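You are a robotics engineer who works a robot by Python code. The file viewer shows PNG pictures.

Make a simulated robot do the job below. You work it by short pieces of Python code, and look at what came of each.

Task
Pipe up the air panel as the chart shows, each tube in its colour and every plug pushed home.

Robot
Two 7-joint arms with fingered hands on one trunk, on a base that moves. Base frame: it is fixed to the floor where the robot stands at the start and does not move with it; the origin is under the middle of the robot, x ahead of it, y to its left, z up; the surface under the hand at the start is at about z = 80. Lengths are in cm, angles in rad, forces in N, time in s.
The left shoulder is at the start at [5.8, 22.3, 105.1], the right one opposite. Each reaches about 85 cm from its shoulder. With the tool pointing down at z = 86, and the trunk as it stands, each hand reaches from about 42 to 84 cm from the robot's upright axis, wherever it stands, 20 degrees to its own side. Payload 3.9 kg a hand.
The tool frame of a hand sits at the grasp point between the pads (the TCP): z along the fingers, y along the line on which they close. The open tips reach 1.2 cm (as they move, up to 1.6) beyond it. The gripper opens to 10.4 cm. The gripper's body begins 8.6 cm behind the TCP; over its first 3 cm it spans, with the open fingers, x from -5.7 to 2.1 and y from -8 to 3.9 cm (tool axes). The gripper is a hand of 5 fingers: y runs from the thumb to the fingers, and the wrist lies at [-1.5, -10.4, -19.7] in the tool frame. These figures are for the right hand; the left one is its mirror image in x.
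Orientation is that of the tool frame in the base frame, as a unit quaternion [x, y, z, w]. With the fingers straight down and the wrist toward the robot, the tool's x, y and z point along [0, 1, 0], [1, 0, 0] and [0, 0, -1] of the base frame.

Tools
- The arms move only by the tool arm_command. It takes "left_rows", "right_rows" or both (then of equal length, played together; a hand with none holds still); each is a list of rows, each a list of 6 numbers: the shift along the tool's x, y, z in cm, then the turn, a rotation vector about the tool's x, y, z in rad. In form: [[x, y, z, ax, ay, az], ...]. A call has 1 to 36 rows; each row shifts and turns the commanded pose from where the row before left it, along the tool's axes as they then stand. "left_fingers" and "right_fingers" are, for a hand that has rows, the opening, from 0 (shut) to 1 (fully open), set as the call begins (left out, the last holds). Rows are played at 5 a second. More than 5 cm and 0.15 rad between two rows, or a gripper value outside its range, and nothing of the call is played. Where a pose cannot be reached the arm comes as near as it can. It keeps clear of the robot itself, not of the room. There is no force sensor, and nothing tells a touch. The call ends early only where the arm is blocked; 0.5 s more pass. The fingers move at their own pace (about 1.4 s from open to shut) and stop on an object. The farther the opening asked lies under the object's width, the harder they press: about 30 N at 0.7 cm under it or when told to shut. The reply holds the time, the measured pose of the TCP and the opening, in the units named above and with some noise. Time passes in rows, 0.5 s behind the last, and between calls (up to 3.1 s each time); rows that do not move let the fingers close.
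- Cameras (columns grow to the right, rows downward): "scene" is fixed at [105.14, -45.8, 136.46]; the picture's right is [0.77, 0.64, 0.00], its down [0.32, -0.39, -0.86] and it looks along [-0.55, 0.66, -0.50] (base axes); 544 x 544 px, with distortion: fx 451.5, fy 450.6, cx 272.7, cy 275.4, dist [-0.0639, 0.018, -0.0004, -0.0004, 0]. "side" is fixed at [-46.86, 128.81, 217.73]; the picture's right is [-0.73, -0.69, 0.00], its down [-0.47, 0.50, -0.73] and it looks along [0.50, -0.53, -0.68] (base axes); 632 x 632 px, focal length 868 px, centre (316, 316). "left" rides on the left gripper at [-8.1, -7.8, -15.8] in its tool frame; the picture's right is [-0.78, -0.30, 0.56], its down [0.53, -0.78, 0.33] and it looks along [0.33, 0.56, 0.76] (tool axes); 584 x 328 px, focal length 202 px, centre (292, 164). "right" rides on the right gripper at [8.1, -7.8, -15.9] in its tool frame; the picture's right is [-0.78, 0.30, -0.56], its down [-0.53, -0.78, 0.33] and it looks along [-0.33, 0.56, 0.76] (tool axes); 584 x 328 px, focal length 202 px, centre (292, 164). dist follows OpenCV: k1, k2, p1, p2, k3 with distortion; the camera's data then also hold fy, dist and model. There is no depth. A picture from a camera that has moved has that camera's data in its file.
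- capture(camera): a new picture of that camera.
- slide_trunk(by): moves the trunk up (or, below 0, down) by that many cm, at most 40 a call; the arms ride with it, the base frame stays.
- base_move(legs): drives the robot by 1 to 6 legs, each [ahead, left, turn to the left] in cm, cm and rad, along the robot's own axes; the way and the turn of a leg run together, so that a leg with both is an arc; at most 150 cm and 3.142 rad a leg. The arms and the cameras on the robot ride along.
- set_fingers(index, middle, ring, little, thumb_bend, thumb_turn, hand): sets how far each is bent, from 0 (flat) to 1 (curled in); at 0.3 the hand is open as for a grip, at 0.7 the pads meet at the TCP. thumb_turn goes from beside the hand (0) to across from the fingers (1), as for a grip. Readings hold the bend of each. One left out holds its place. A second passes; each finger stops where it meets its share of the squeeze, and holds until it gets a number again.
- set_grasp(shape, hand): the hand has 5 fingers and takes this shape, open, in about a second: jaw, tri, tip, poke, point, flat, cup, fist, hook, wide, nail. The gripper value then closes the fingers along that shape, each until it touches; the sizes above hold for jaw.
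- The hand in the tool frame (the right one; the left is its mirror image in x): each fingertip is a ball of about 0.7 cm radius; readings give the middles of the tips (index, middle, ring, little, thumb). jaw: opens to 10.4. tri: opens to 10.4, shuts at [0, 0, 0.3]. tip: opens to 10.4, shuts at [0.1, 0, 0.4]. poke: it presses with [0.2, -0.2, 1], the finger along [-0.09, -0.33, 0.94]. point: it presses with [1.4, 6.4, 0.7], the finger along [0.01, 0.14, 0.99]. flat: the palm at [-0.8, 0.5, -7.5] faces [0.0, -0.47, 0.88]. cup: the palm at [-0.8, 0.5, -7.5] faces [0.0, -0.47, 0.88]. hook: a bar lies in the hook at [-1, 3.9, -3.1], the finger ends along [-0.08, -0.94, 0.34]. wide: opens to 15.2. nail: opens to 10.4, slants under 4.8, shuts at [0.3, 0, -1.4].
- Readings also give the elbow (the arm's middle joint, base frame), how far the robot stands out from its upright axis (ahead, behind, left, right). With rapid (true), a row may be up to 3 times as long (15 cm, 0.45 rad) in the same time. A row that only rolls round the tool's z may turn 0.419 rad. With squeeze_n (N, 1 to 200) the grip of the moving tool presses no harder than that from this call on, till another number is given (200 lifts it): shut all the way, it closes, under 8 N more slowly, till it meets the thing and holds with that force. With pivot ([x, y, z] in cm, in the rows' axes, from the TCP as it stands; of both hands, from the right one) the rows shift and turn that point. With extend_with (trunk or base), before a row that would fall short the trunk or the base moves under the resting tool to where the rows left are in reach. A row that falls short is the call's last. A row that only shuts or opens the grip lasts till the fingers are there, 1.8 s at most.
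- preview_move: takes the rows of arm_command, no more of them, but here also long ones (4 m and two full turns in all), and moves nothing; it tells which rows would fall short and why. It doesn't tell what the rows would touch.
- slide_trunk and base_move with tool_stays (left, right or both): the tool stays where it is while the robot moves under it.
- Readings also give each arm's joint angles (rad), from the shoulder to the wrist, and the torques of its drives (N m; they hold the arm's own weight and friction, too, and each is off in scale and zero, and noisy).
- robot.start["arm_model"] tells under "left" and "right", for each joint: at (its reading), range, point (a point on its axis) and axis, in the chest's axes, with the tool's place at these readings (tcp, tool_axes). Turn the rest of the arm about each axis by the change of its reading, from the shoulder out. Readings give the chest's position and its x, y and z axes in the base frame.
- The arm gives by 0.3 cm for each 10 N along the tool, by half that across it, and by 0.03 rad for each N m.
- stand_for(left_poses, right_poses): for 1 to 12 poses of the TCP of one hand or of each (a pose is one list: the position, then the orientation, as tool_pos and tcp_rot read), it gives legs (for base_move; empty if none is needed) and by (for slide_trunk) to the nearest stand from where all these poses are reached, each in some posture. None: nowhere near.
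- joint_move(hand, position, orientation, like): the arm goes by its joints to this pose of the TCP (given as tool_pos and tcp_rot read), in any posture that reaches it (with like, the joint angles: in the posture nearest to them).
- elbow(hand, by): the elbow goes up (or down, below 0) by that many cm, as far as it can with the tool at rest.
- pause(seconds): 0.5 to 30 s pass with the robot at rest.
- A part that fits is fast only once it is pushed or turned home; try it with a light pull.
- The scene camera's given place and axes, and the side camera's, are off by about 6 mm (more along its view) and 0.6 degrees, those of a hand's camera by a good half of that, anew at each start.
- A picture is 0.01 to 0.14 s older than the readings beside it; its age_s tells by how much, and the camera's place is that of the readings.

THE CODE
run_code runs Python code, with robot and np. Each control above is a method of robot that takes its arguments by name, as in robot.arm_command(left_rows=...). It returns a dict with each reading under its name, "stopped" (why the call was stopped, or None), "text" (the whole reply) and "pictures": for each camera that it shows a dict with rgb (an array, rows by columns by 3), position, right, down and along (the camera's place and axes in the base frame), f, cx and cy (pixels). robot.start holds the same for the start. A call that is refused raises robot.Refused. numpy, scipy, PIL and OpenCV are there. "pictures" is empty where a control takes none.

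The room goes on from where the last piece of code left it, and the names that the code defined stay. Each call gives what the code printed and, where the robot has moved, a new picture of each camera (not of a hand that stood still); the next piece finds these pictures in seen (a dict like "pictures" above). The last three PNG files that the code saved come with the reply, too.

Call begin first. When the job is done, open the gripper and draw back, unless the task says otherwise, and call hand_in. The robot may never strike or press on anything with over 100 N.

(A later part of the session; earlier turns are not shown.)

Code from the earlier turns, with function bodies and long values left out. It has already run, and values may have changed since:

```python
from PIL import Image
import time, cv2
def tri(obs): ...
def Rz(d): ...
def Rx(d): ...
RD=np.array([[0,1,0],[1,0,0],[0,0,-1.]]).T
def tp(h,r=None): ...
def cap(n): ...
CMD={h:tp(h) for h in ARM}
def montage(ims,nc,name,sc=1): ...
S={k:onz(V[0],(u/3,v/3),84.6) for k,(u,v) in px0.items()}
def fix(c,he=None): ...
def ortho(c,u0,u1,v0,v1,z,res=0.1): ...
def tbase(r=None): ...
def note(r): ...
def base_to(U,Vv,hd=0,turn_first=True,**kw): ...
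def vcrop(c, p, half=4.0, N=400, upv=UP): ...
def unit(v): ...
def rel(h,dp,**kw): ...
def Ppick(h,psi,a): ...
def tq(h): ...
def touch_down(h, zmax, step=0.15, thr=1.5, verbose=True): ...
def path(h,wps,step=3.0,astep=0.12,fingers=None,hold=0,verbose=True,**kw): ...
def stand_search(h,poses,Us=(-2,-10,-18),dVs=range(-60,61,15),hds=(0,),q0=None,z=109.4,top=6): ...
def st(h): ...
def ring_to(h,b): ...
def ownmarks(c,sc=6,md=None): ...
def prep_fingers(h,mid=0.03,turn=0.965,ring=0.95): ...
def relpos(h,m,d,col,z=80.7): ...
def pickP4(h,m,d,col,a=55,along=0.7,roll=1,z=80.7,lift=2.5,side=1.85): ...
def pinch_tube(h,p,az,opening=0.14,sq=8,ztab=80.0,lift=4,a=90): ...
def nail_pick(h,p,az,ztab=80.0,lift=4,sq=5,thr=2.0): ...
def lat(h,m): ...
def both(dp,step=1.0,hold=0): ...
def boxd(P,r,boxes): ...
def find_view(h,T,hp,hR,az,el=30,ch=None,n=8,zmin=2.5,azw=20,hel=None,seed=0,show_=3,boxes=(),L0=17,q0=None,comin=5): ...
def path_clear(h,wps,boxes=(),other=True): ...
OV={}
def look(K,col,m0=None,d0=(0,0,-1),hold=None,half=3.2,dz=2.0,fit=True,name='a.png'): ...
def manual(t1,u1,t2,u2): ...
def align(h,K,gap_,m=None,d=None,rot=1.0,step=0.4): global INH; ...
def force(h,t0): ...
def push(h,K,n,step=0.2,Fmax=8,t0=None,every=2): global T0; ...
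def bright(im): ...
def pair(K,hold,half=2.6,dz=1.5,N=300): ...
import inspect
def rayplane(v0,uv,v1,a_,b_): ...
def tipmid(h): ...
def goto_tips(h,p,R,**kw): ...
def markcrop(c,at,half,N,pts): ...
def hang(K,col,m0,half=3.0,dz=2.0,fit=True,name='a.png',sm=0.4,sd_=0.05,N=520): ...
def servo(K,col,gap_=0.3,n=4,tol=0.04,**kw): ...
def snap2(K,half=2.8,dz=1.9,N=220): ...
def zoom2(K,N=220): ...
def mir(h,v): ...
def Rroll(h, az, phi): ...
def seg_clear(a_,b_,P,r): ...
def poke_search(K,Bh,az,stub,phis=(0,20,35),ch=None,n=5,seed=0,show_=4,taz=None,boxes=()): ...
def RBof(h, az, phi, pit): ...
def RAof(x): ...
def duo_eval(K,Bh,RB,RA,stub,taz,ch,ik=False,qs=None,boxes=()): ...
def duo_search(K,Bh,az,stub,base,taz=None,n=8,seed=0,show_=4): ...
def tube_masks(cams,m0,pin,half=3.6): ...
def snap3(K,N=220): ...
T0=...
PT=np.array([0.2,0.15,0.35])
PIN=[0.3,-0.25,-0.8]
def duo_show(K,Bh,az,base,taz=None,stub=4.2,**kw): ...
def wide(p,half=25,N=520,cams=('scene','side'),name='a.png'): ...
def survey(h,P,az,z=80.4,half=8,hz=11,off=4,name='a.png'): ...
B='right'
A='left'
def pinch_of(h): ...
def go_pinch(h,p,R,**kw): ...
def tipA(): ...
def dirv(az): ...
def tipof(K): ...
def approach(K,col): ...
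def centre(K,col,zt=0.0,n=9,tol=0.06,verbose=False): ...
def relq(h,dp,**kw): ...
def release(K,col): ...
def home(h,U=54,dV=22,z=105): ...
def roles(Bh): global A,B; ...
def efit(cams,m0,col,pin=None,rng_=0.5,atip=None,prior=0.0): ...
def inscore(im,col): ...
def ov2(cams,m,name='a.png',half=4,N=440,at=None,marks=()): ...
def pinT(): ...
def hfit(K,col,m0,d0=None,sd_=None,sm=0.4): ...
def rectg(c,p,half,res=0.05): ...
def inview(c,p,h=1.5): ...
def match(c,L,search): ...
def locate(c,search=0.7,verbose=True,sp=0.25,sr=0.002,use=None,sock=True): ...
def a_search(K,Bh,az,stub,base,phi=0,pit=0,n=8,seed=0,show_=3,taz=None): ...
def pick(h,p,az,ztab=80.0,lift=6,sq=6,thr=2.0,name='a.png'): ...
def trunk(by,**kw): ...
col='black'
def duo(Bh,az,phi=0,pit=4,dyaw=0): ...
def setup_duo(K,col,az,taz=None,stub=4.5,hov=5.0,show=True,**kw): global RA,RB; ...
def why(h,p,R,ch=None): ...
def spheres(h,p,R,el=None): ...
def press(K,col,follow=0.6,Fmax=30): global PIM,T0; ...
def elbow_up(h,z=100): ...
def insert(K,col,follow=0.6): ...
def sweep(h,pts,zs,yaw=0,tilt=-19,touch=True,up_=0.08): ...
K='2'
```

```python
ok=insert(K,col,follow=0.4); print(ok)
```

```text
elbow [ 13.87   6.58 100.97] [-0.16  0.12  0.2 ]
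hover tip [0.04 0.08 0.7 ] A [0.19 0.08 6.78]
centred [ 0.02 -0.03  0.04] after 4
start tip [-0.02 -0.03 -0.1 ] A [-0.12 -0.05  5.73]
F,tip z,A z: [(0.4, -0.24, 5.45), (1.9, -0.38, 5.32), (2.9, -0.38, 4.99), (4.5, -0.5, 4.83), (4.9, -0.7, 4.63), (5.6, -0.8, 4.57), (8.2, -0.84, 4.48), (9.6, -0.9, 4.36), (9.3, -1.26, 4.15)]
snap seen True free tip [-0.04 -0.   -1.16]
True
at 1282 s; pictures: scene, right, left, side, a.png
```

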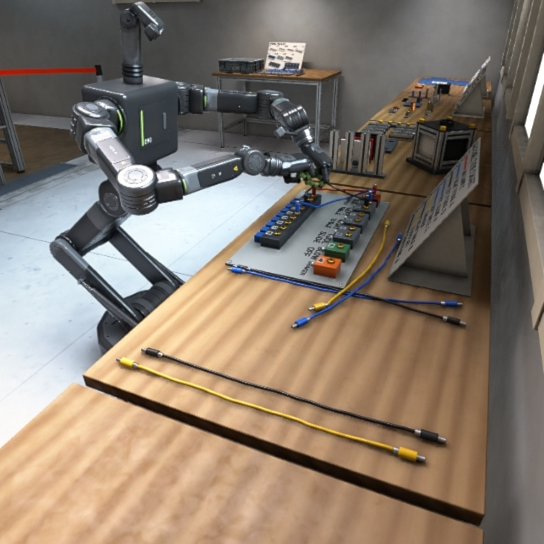

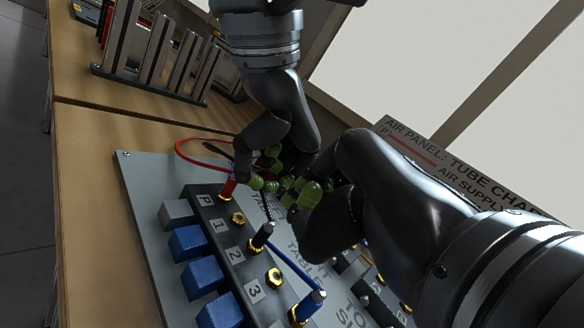

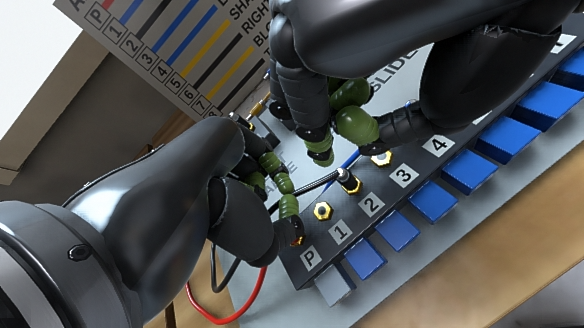

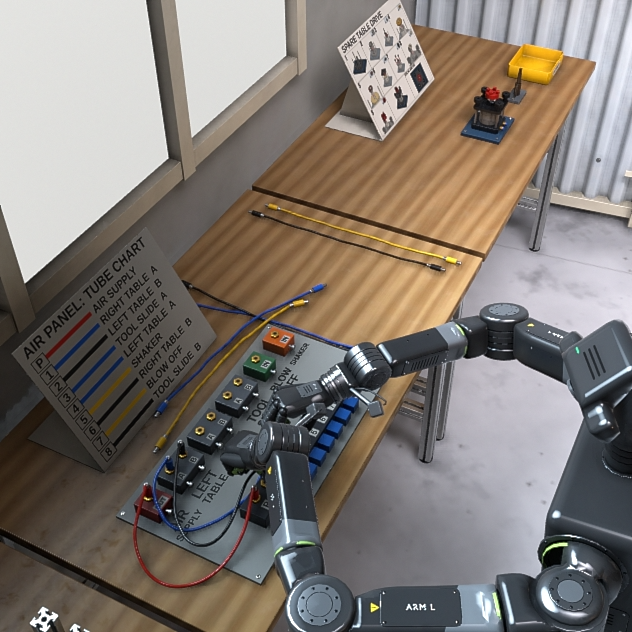

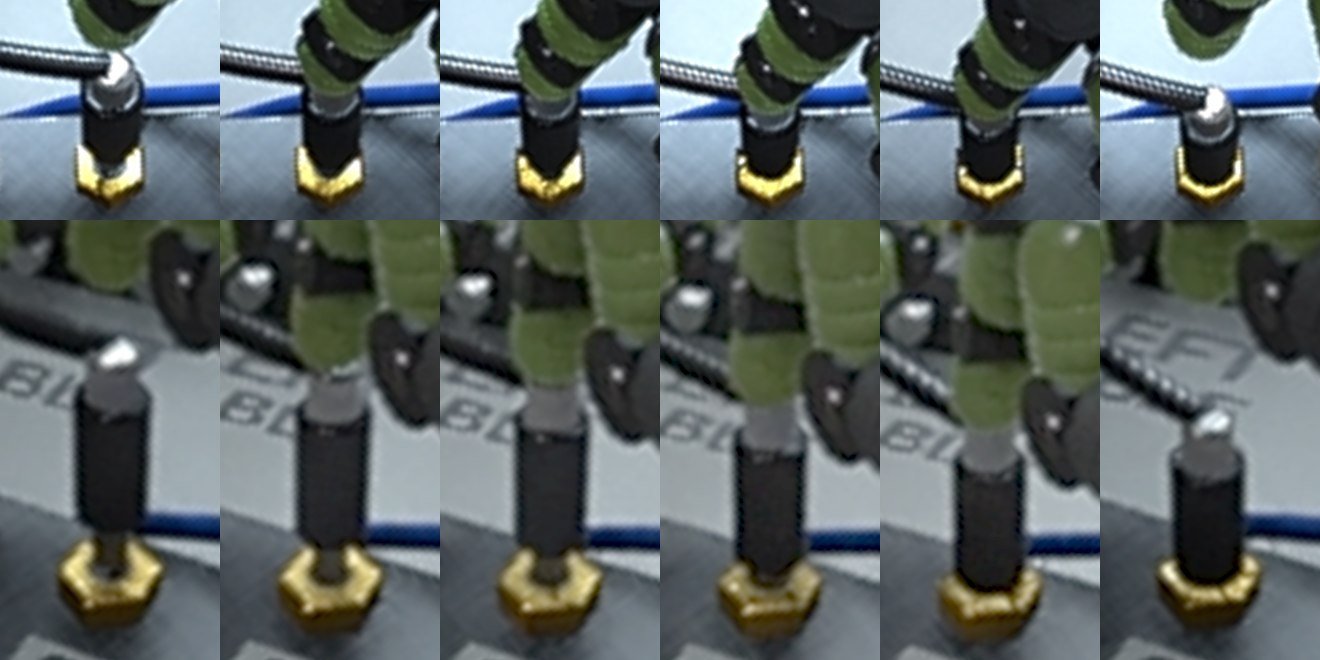

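```python
def firm(K,col,Ft=21,t0=None,start=True):
    global T0
    log=[]
    if start:
        relq(A,S[K]+[0,0,5.0]-tipA()); hfit(K,col,OV['m']); relq(A,np.r_[(S[K]-tipA())[:2]*0.6,-0.2]); T0=tq(A)
    for i in range(10):
        if not relq(A,[0,0,-0.3]): break
        F=force(A,T0); m0=OV['m'].copy(); m0[:2]=S[K][:2]; hfit(K,col,m0); ta=tipA()-S[K]; log.append((round(float(F),1),round(float(tipof(K)[2]),2),round(float(ta[2]),2)))
        if F>Ft or np.hypot(*ta[:2])>0.6: break
    print('firm:',log); im=snap3(K)
    if start: relq(A,S[K]+[0,0,7.2]-tipA()); hfit(K,col,OV['m'],sm=0.6); print('free',tipof(K)); montage([im,snap3(K)],2,'a.png')
firm(K,col)
```

```text
firm: [(-0.1, -1.28, 4.5), (1.5, -1.26, 4.29), (3.4, -1.2, 4.1), (6.1, -1.38, 4.01), (8.6, -1.34, 3.95), (11.8, -1.32, 3.93), (14.6, -1.26, 3.81), (19.1, -1.28, 3.87), (24.2, -1.26, 3.75)]
free [-0.02  0.   -1.32]
at 1291 s; pictures: scene, right, side, a.png
```

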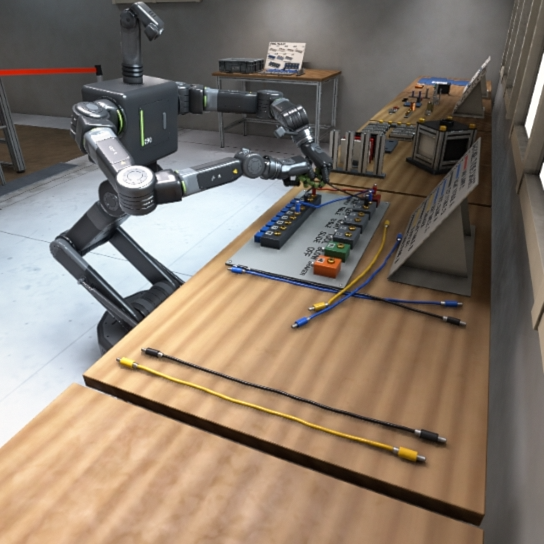

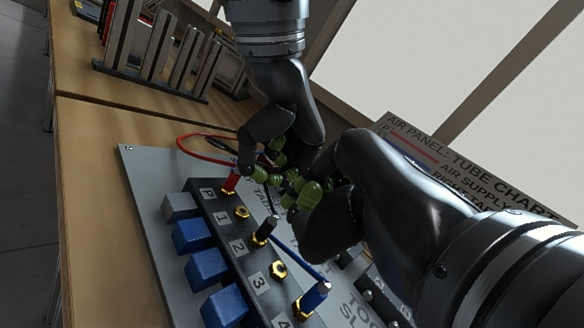

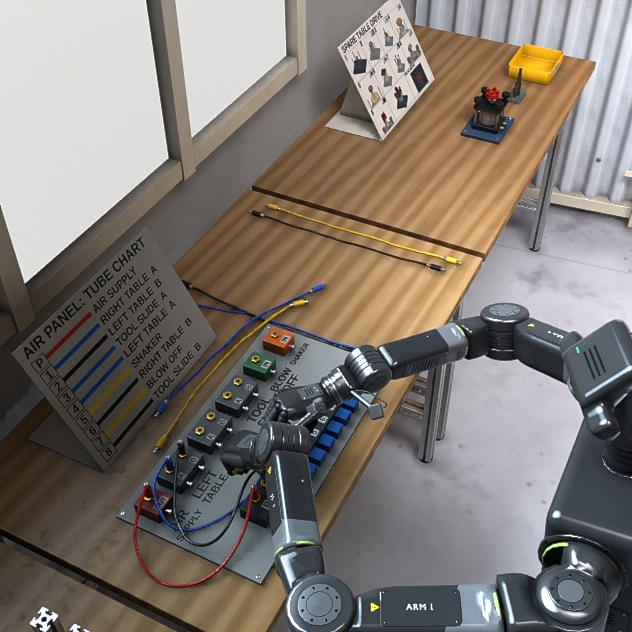

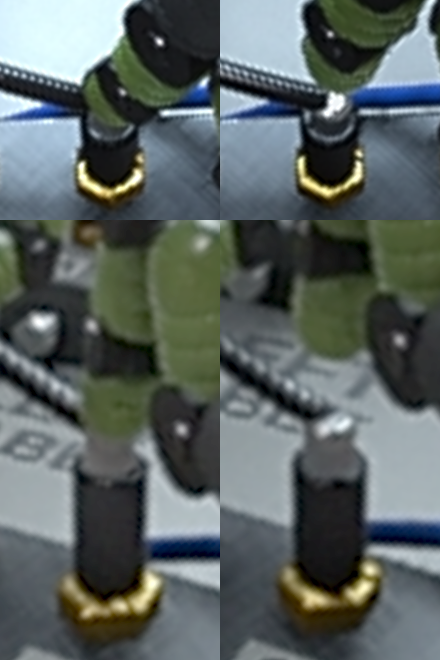

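```python
src=inspect.getsource(press).replace("print('F,tip z,A z:',log); PIM.append(snap3(K))","print('F,tip z,A z:',log)\n    if ok and F<18: firm(K,col,Ft=19,start=False)\n    PIM.append(snap3(K))"); PRESS_SRC=src; exec(src)
release(K,col); home('left',U=58); home('right',U=58)
cl=locate(cap('left')); Image.fromarray(bright(ortho(cl,36,68,34,80,86,res=0.06))).save('b.png')
base_to(-3,-8)
c=survey('left',[67,4],-100,z=80.5,half=11)
```

```text
tug: tip [ 0.    0.12 -1.24] before -1.32
left locate n 34 rms 0.07 true-read at tcp [-0.12 -0.01  0.23]
base [-2.95 -8.55] -0.4
left locate n 1 rms 0.0 true-read at tcp [-0.02  0.1   0.08]
at 1309 s; pictures: scene, right, left, side, b.png, a.png
```

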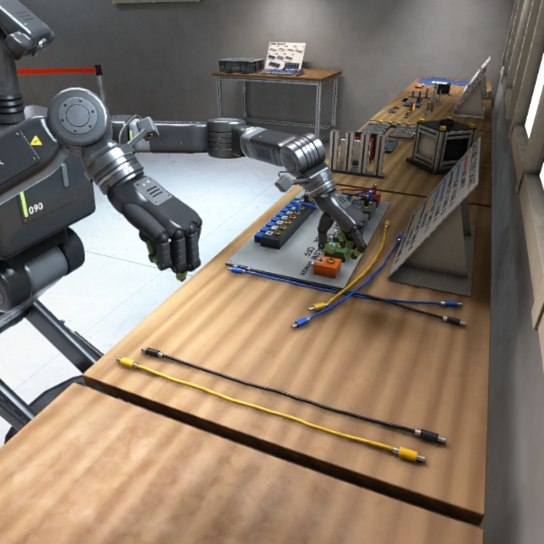

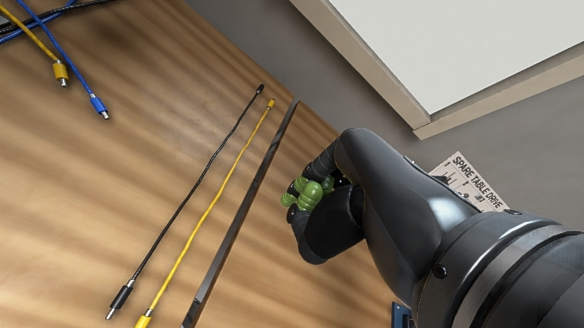

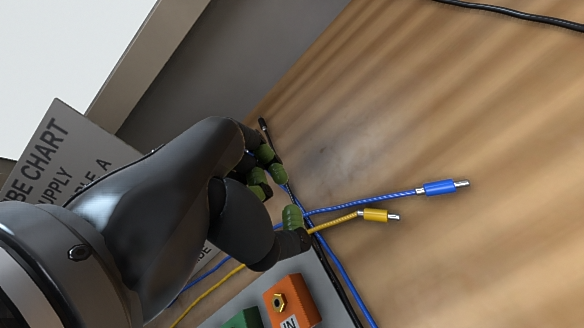

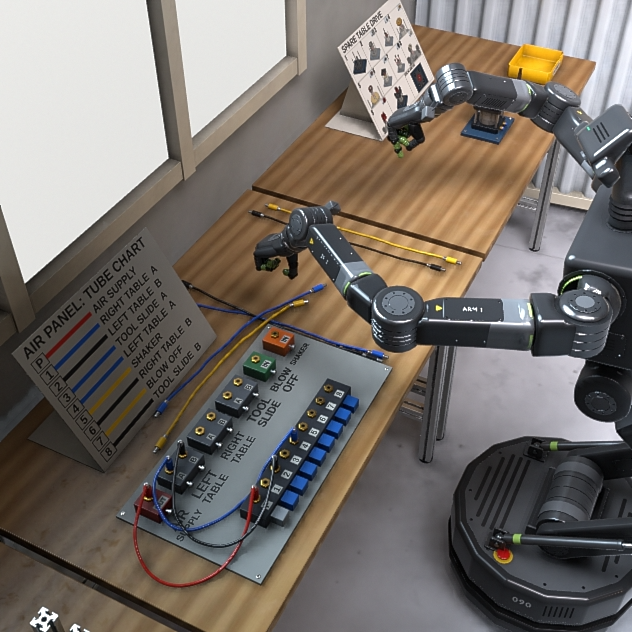

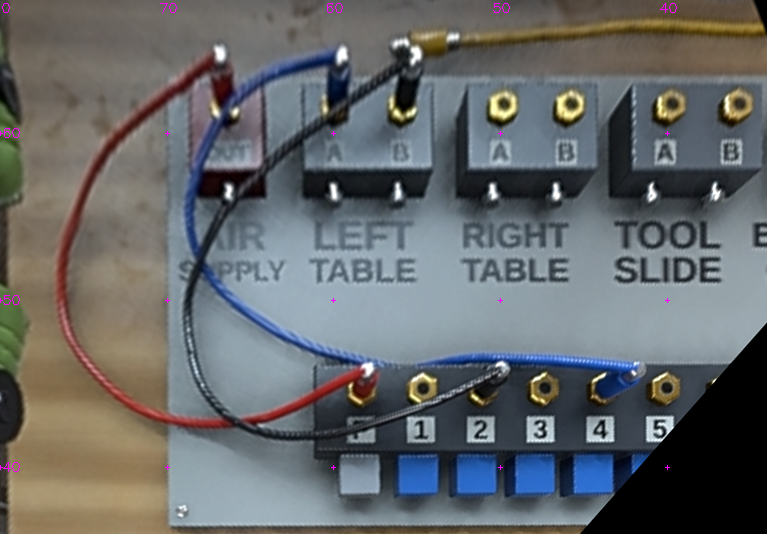

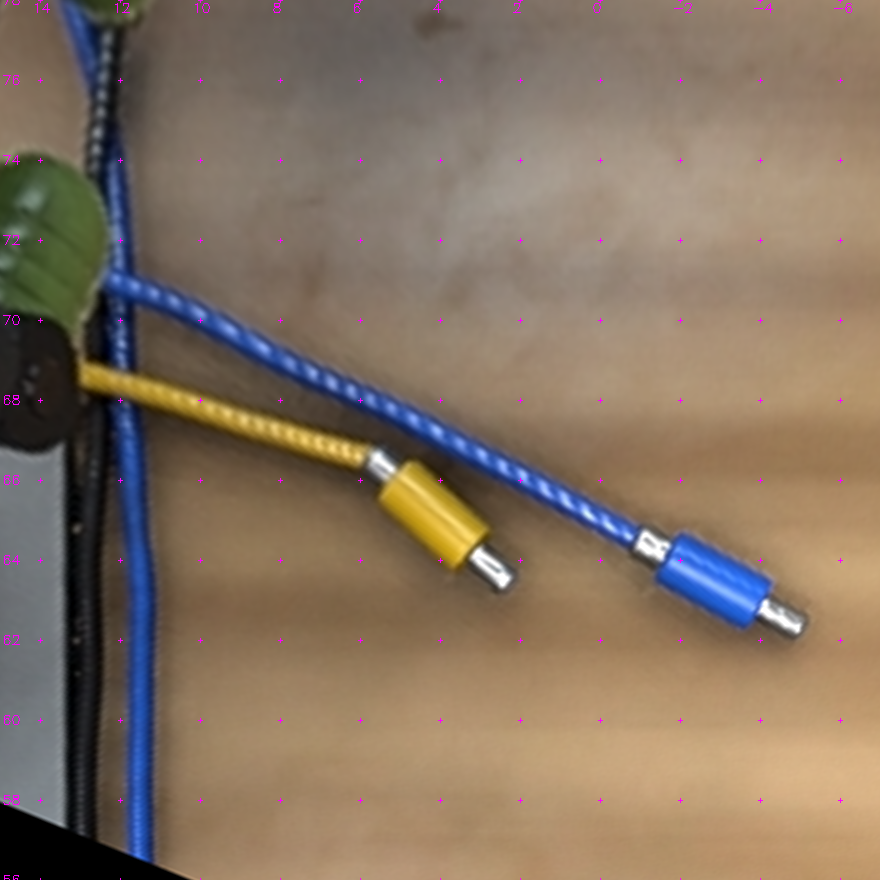

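```python
def chk(h,wps):
    return path_clear(h,[(np.array(p,float)-R@mir(h,PIN),R) for p,R in wps])
def ppath(h,wps,step=1.2,**kw):
    return path(h,[(np.array(p,float)-R@mir(h,PIN),R) for p,R in wps],step=step,verbose=False,**kw)
base_to(0,-12)
if pick(B,[64.9,-0.05],-118,ztab=80.05):
    wps=[([66,0,98],RBof(B,-105,5,0)),([65,2,112],RBof(B,-95,18,0))]
    if chk(B,wps) and ppath(B,wps,step=1.5):
        trunk(17); go_pinch(B,[60,2,132],RBof(B,-92,22,0),step=0.8,hold=10); print(pinch_of(B))
```

```text
base [  0.11 -12.04] 0.3
touch True [ 0.11 -0.01  0.06]
  to [66.39  0.21 97.22] joint margin/world/other/boxes [ 0.92  9.93 16.48  9.  ] q [ 1.77  0.55 -1.5   1.37  1.2  -1.09  0.64]
  to [ 65.51   2.26 111.32] joint margin/world/other/boxes [ 0.79 22.44 14.54  9.  ] q [ 1.97  0.62 -1.45  1.51  1.08 -1.22  0.88]
chest z 126.9
left at [ 60.53   2.3  131.42] err [-0.01  0.02  0.07] [-0.29  0.18  0.04] w 0.12 q [ 1.48  0.47 -0.8   1.61  0.66 -1.6   0.71]
[ 60.   2. 132.]
at 1331 s; pictures: scene, right, left, side, a.png
```

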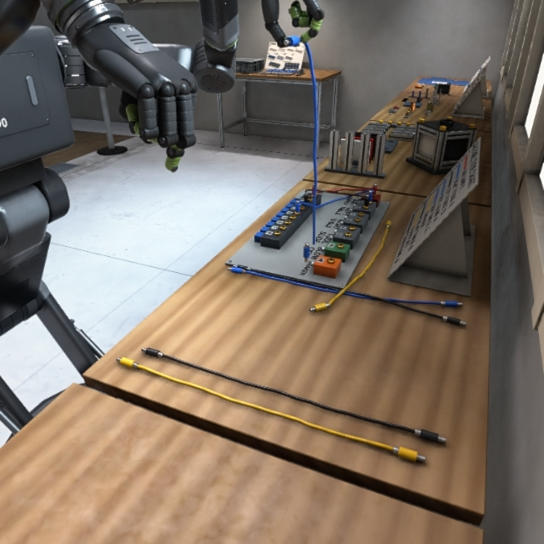

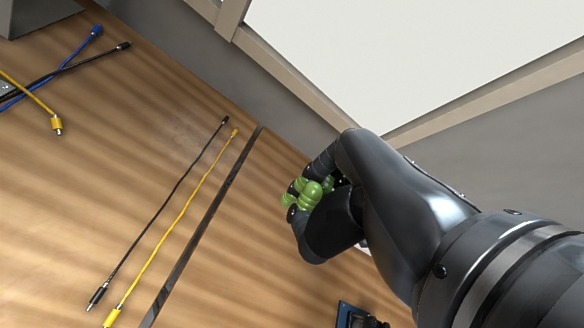

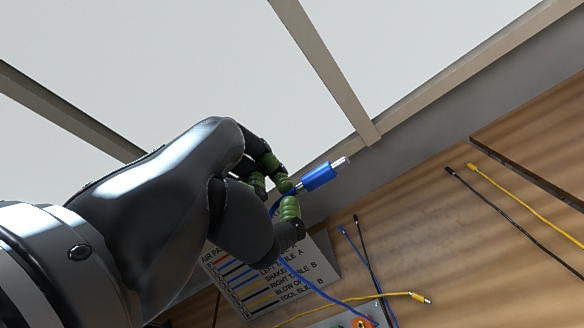

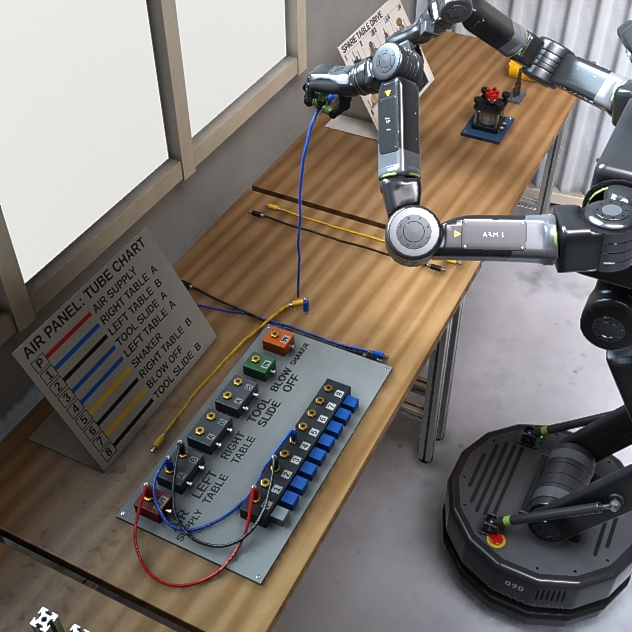

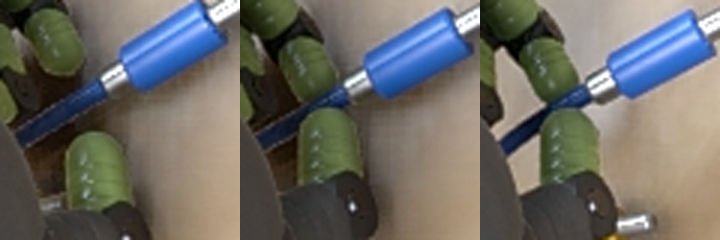

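```python
def find_tail(col,guess,half=7):
    obs=[]
    for n in ('scene','side'):
        c=fix(cap(n)); v=vcrop(c,guess,half,140); C=inscore(v['rgb'].astype(np.float32),col); k=np.ones((22,11),np.float32); R_=cv2.filter2D(C,-1,k/k.sum()); i,j=np.unravel_index(R_.argmax(),R_.shape); obs.append((v,(j,i)))
    return tri(obs)
go_pinch(B,[52,6,131],RBof(B,-90,22,0),step=0.5,verbose=False)
base_to(0,4); note(robot.pause(seconds=8)); pin=pinch_of(B); print(pin)
ims=[]
for i in range(4):
    note(robot.pause(seconds=0.5)); ims+=[bright(vcrop(fix(cap(n)),pin+[0,6,-44],8,240)['rgb']) for n in ('scene','side')]; print(find_tail('blue',pin+[0,6,-43],half=5))
montage(ims,4,'a.png')
```

```text
base [0.05 4.08] 0.1
[ 52.    22.11 131.03]
(array([51.95, 31.02, 89.  ]), [array([-1.4,  0.2]), array([-1.5, -0.3])])
(array([51.93, 30.27, 88.92]), [array([-1. ,  0.1]), array([-1. , -0.2])])
(array([52.09, 29.75, 88.46]), [array([-0.3,  0. ]), array([-0.3, -0.1])])
(array([52.02, 29.73, 88.15]), [array([ 0.7, -0.1]), array([0.7, 0.1])])
at 1353 s; pictures: scene, right, left, side, a.png
```

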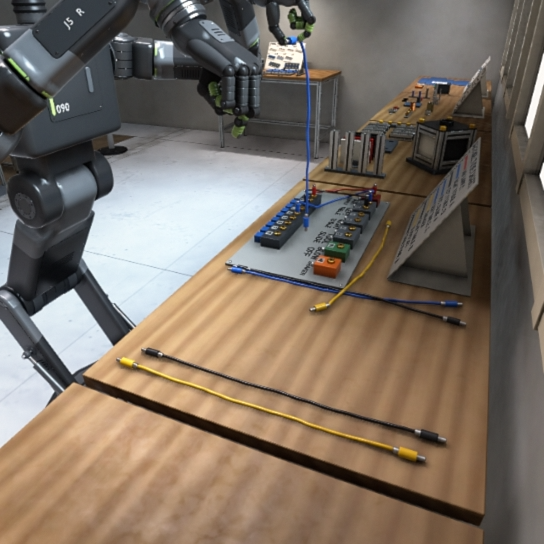

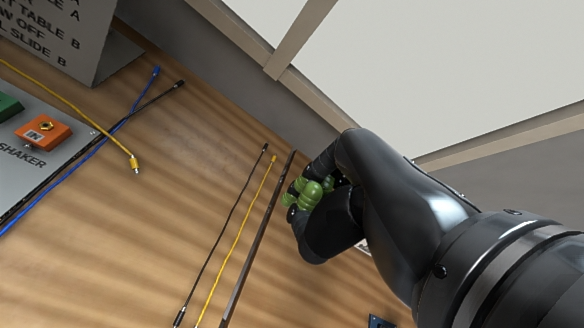

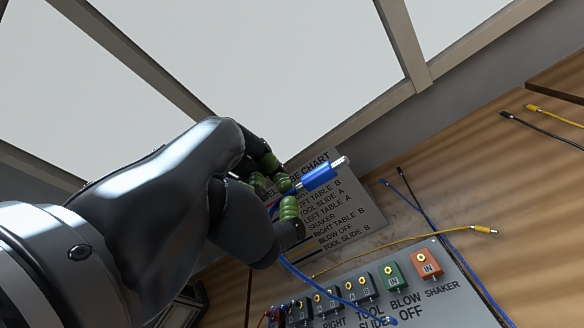

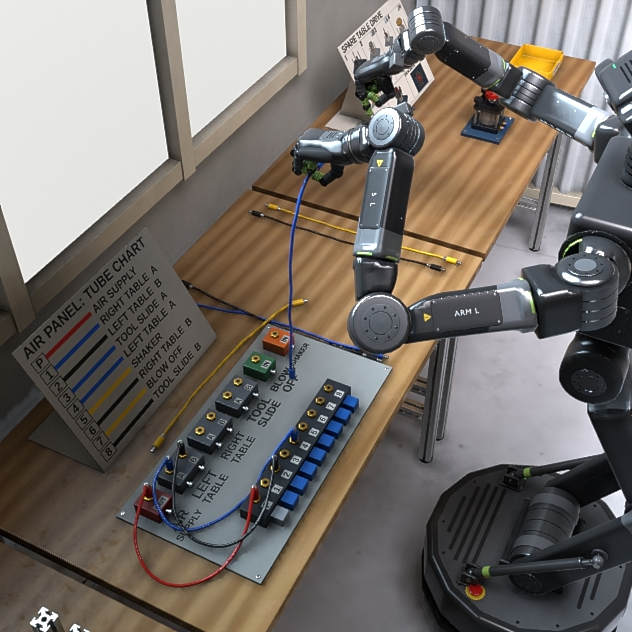

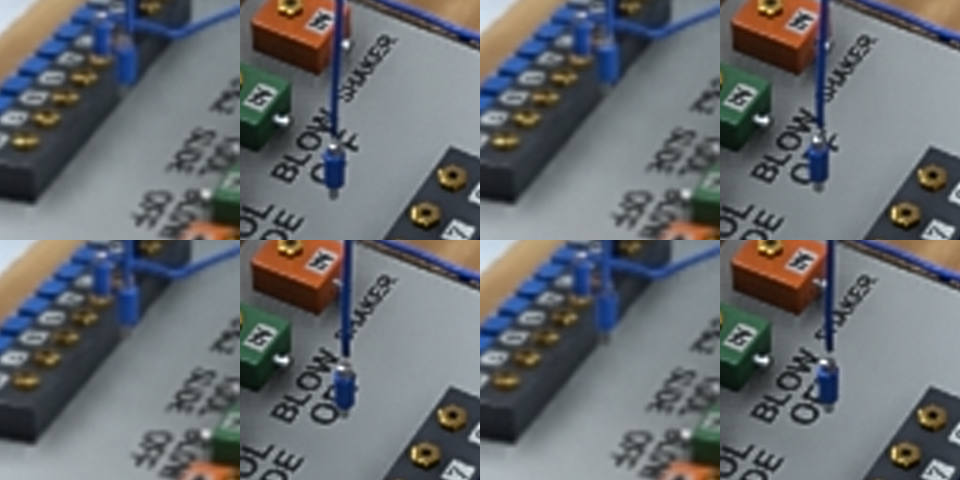

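```python
def lay_right(U=52):
    b=tbase(); V0=b[1]
    trunk(-6); base_to(b[0],V0-11); trunk(-11.5); base_to(b[0]-3,V0-23); p=pinch_of(B); print(p)
    ppath(B,[([U,p[1]-3,105],RBof(B,-90,10,0))]); base_to(b[0]-3,V0-31); p=pinch_of(B); print(p)
    ppath(B,[([U,p[1]-3,94],RBof(B,-90,0,0)),([U,p[1]-6,86],RBof(B,-90,0,0)),([U,p[1]-6.5,81.5],RBof(B,-90,0,0))]); print(pinch_of(B))
    note(robot.arm_command(**{B+'_rows':[[0.]*6]*4,B+'_fingers':0.2})); rel(B,[0,0,12],step=1.5,verbose=False)
lay_right(); home('left',U=56); roles('right'); base_to(-9,44)
c=survey('right',[52,21],90,z=81.2,half=10)
```

```text
chest z 121.0
base [-0.31 -6.7 ] -0.5
chest z 109.1
base [ -2.38 -19.06] -0.1
[ 49.31  -0.87 113.63]
base [ -3.08 -26.87] -0.1
[ 51.6  -11.7  104.82]
[ 52.  -18.2  81.5]
base [-9.27 42.96] -0.5
right locate n 25 rms 0.06 true-read at tcp [-0.1  -0.13  0.17]
at 1403 s; pictures: scene, right, left, side, a.png
```

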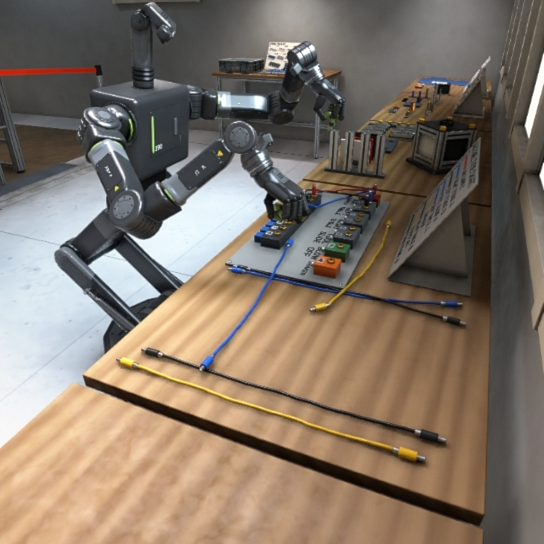

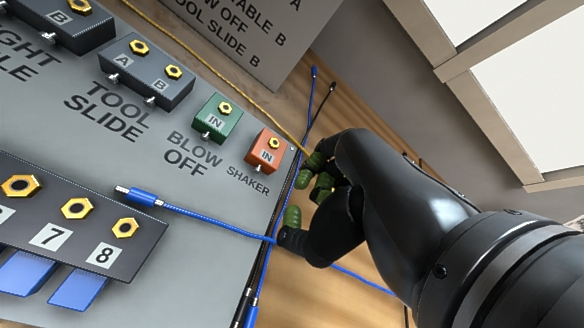

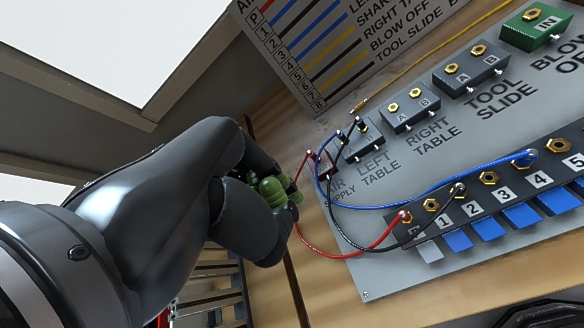

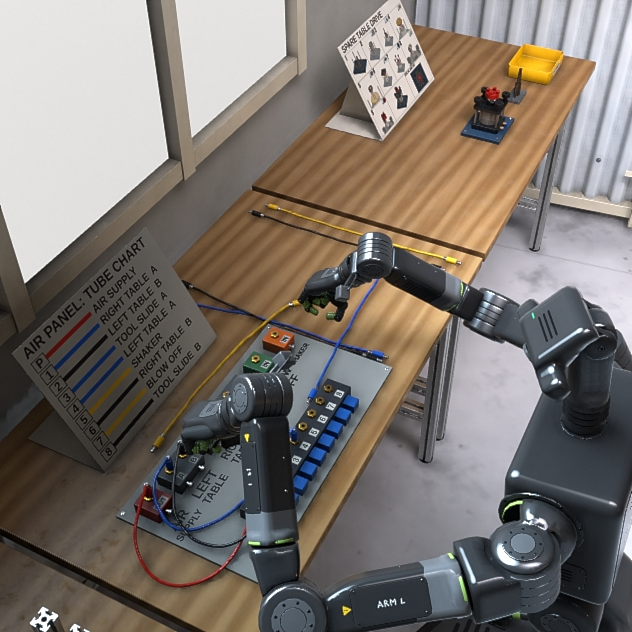

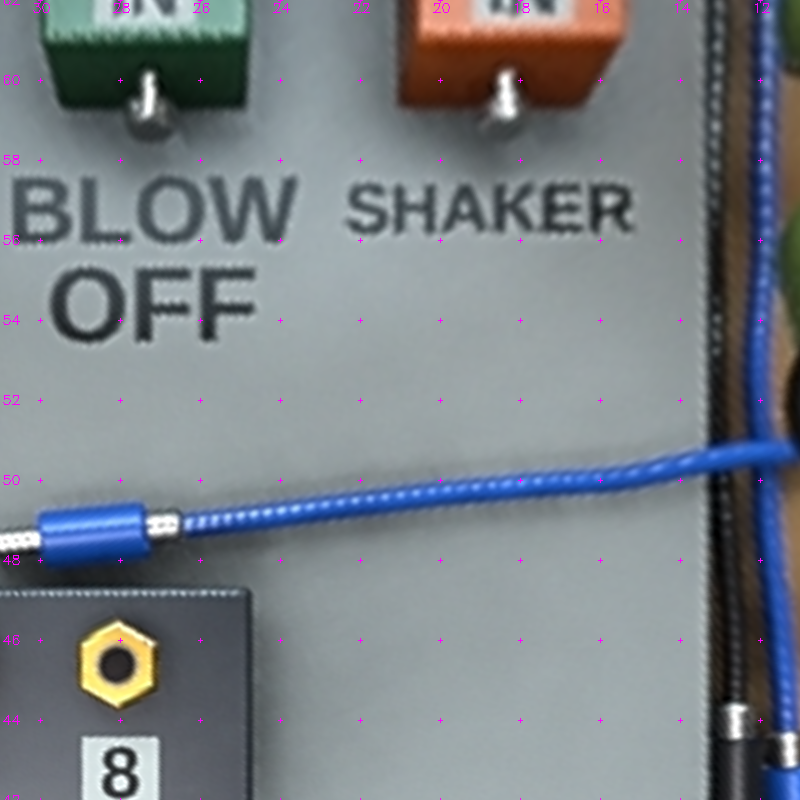

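```python
K='1'; col='blue'
duo_show('1','right',118,[-16,54,0],stub=4.6,pit=-3)
if pick(B,[49.5,22.0],97,ztab=80.9,name='b.png'):
    ppath(B,[([51,24,100],Ppick(B,95,90)),([53,30,112],RBof(B,95,12,0))])
    base_to(-14,56); print(pinch_of(B))
    ppath(B,[([50,49,103],RBof(B,105,4,0))])
    setup_duo(K,col,118,taz=112,stub=4.5,pit=-3)
```

```text
1 118 [-16, 54, 0] {'mA': 0.8, 'mB': 0.8, 'ez': 104.7, 'tilt': 16.5, 'co': 1.5, 'cw': 1.4, 'vb': 1.4, 'va': 5.3, 'daz': 16.9, 'elA': 35.6, 'elB': 63.0, 'J': 14.9} [ 1.53  0.66 -1.66  1.68  0.31 -0.3   1.31] [ 1.67  0.37 -1.59  1.32  1.19 -1.    0.55]
touch True [-0.04  0.09 -0.01]
base [-13.31  56.27] -0.3
[ 48.39  43.24 111.83]
  to [ 40.82  62.68 100.52] joint margin/world/other/boxes [ 0.47 12.55  6.62  9.  ] q [ 1.59  0.95 -1.4   2.04  0.88 -0.52  0.84]
  to [43.17 58.27 95.52] joint margin/world/other/boxes [0.52 6.5  5.06 9.  ] q [ 1.57  0.79 -1.53  1.93  0.57 -0.47  1.09]
fit-prior [-0.27 -0.1   0.53] tip [-0.28 -0.31  5.5 ] score 0.6 hinge-pinch [-1.93  4.08  0.58] n [18, 32]
at 1437 s; pictures: scene, right, left, side, b.png, a.png
```

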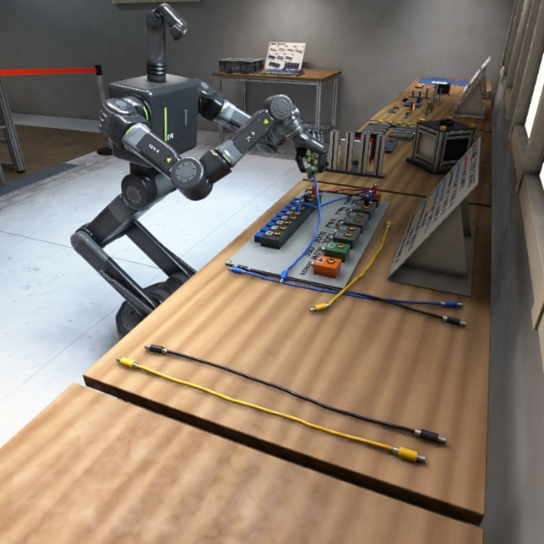

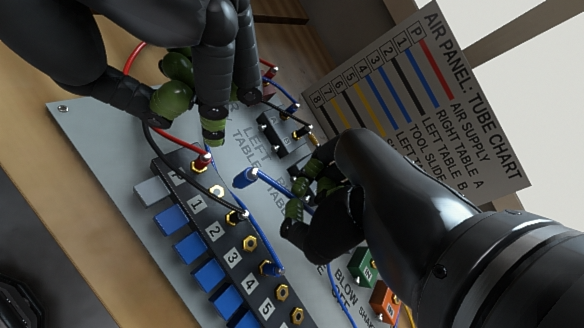

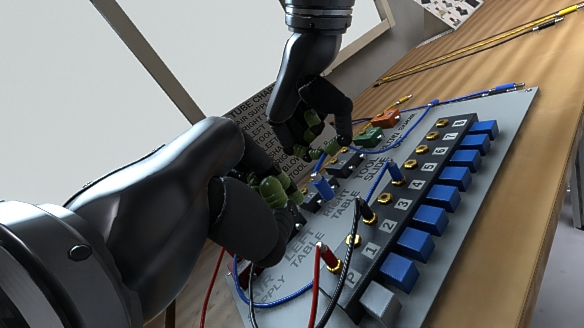

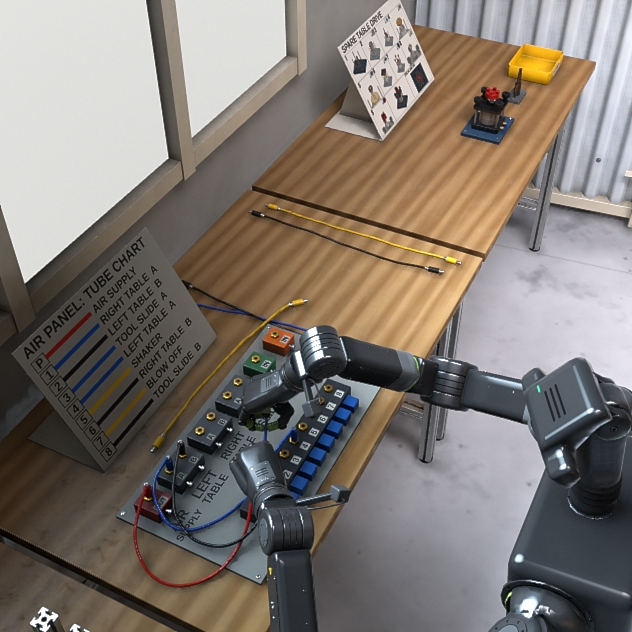

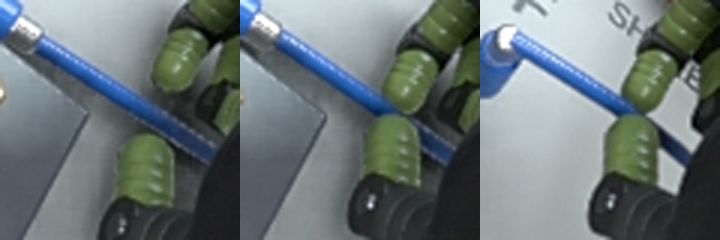

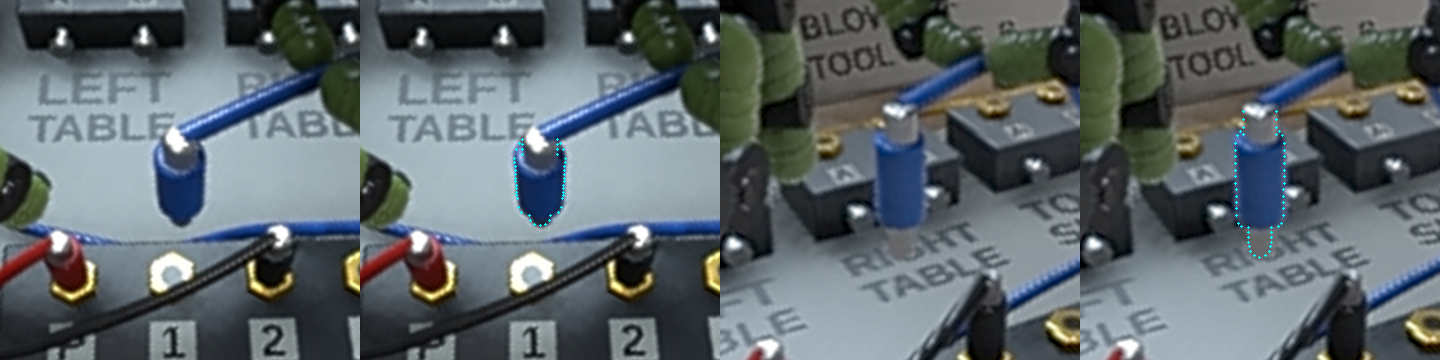

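```python
ok=insert(K,col,follow=0); print(ok)
```

```text
elbow [ 15.12  99.23 101.31] [-0.03 -0.07  0.05]
hover tip [-0.04 -0.1   0.76] A [-0.2   0.25  7.05]
centred [-0.01 -0.    0.03] after 4
start tip [-0.01 -0.    0.03] A [ 0.1  -0.17  5.65]
F,tip z,A z: [(-0.1, -0.07, 5.49), (1.6, -0.23, 5.27), (3.5, -0.35, 4.99), (4.2, -0.43, 4.79), (5.0, -0.79, 4.65), (6.2, -0.83, 4.53), (9.6, -0.93, 4.34), (11.1, -0.99, 4.32), (13.3, -0.97, 4.36), (12.8, -1.41, 4.0)]
firm: [(15.9, -1.25, 3.81), (20.0, -1.29, 3.82)]
snap seen True free tip [ 0.08 -0.08 -1.33]
True
at 1459 s; pictures: scene, right, left, side, a.png
```

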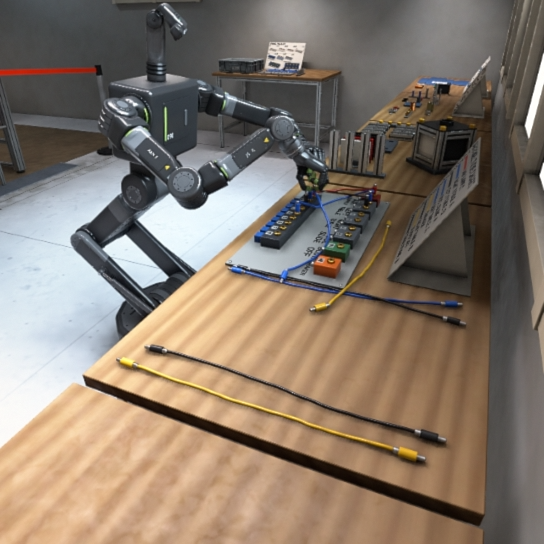

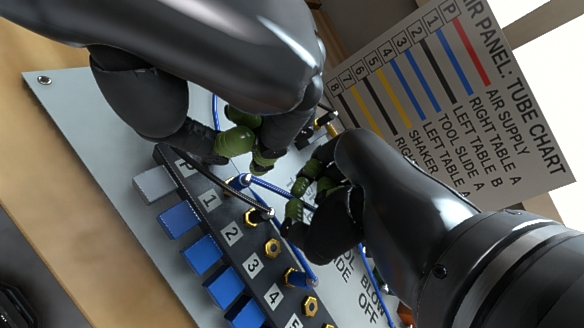

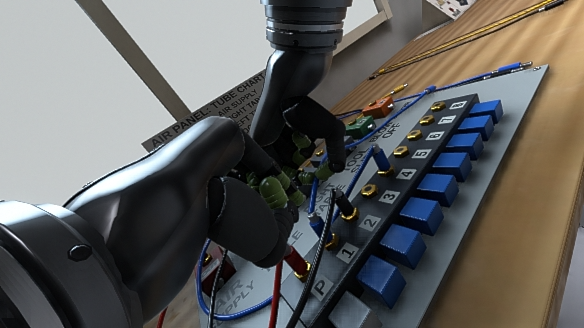

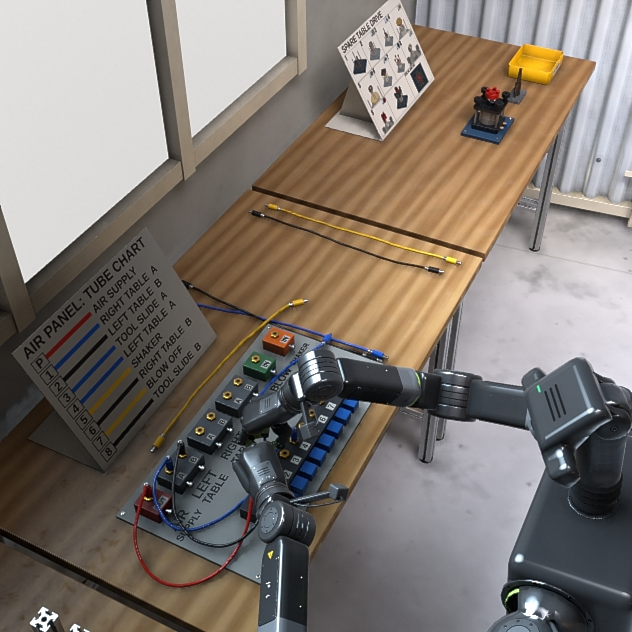

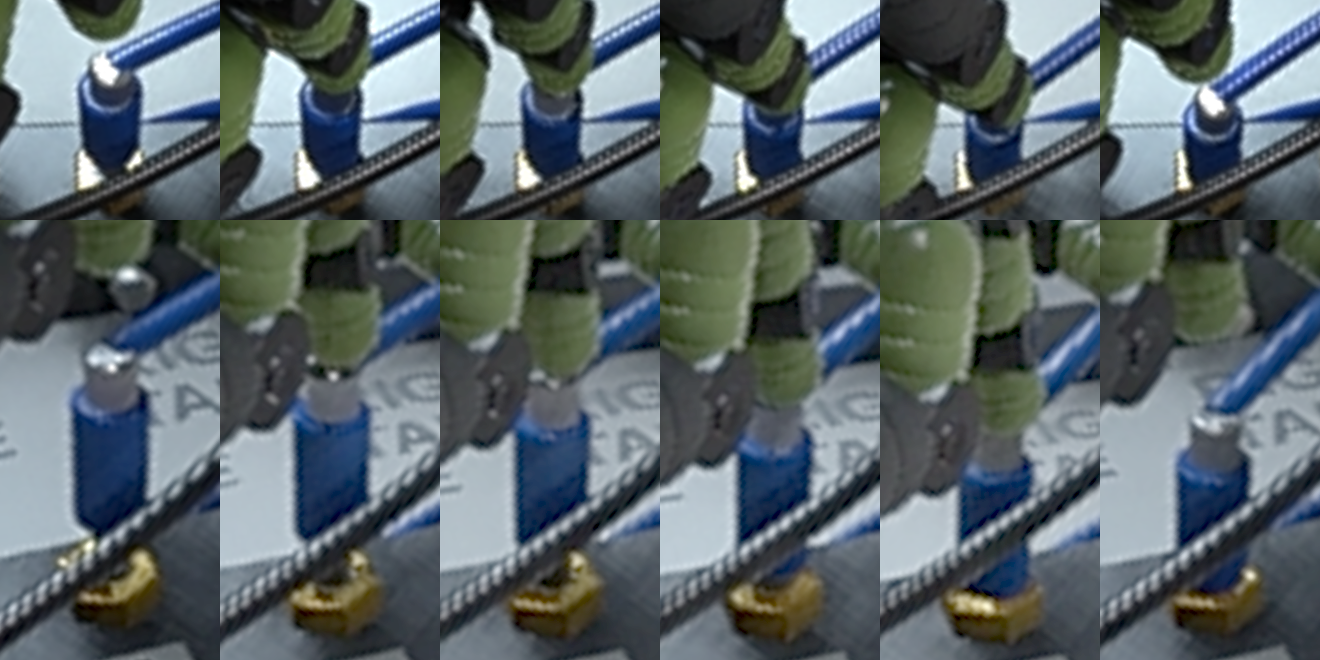

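```python
release(K,col); home('left',U=56); home('right',U=56); roles('left')
base_to(-8,2)
c=survey('left',[53,17],-100,z=81.2,half=10)
```

```text
tug: tip [ 0.08 -0.18 -1.17] before -1.33
base [-8.02  0.68] 0.1
left locate n 8 rms 0.05 true-read at tcp [-0.04 -0.   -0.04]
at 1484 s; pictures: scene, right, left, side, a.png
```

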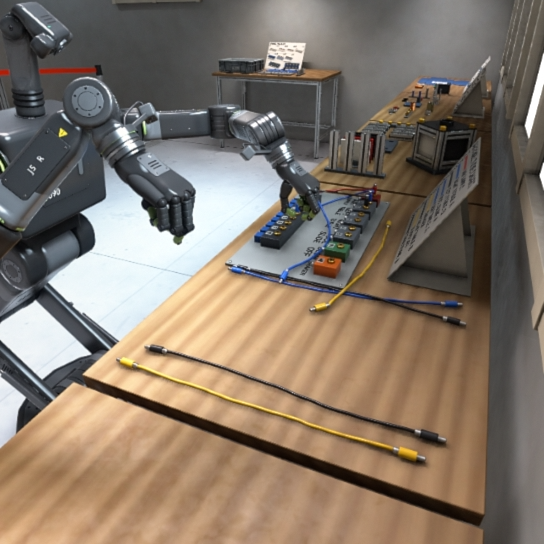

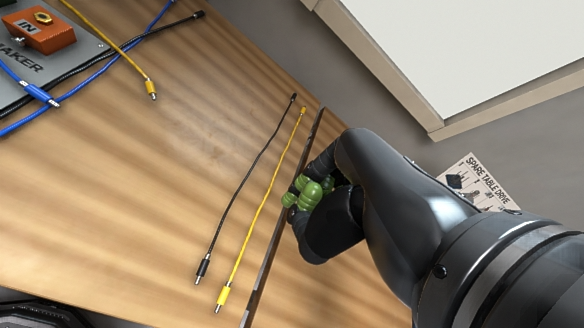

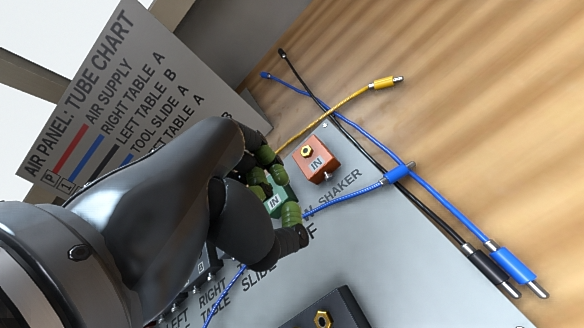

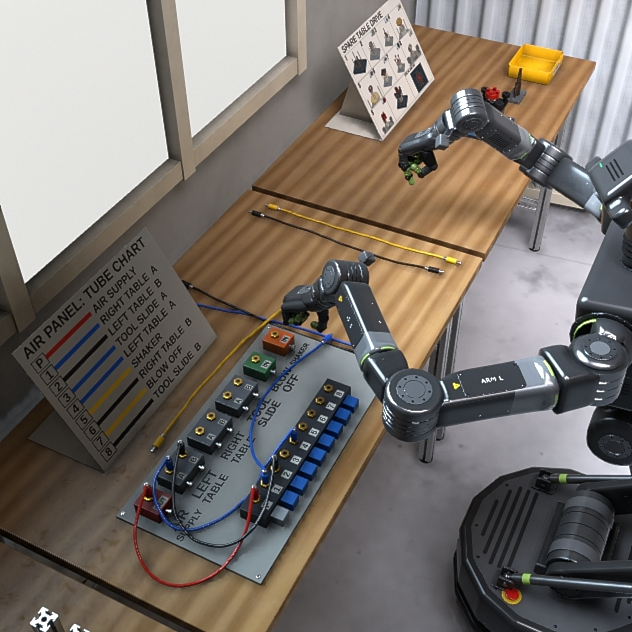

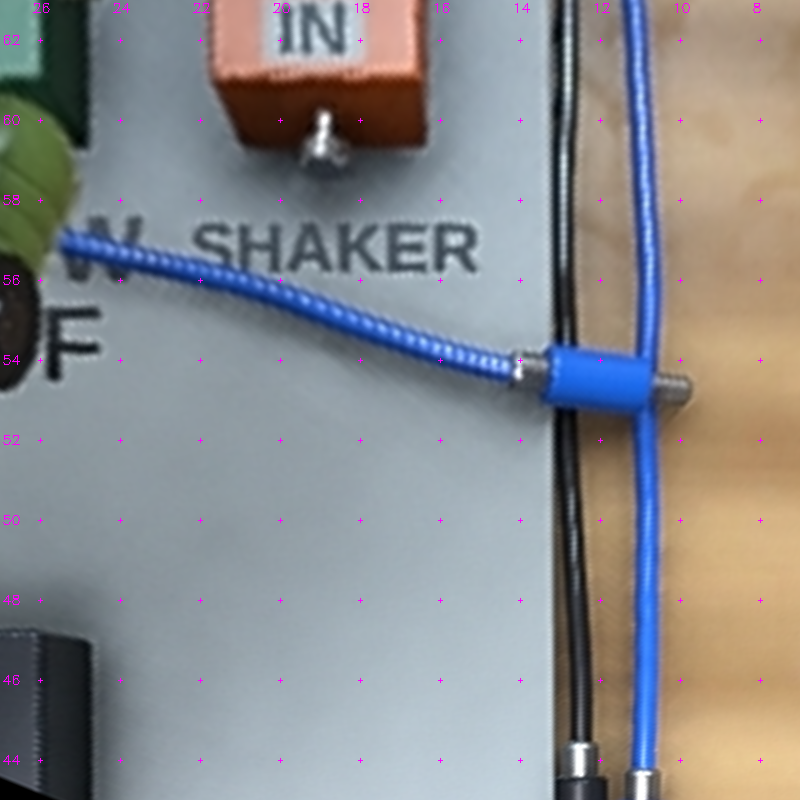

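```python
home('left',U=56,dV=30,z=103); base_to(-7,14)
if sweep('right',[[56.3,16.6],[51.3,16.6]],80.9):
    home('right',U=56); base_to(-8,2)
    c=survey('left',[51,17],-105,z=81.2,half=9)
```

```text
base [-7.08 14.05] 0.1
  to [56.04 16.4  89.88] joint margin/world/other/boxes [ 0.53  4.89 14.12  9.  ] q [ 1.71  0.22 -1.69  1.53  0.6  -1.29  1.52]
  to [56.04 16.4  83.38] joint margin/world/other/boxes [ 0.6   1.24 15.84  9.  ] q [ 1.6   0.2  -1.76  1.48  0.49 -1.23  1.6 ]
  to [51.04 16.4  83.38] joint margin/world/other/boxes [ 0.62  1.9  17.56  9.  ] q [ 1.63  0.24 -1.8   1.68  0.47 -1.36  1.71]
touch True [ 0.08 -0.16 -0.14]
base [-7.73  1.86] 0.1
left locate n 8 rms 0.05 true-read at tcp [-0.16  0.1  -0.02]
at 1507 s; pictures: scene, right, left, side, a.png
```

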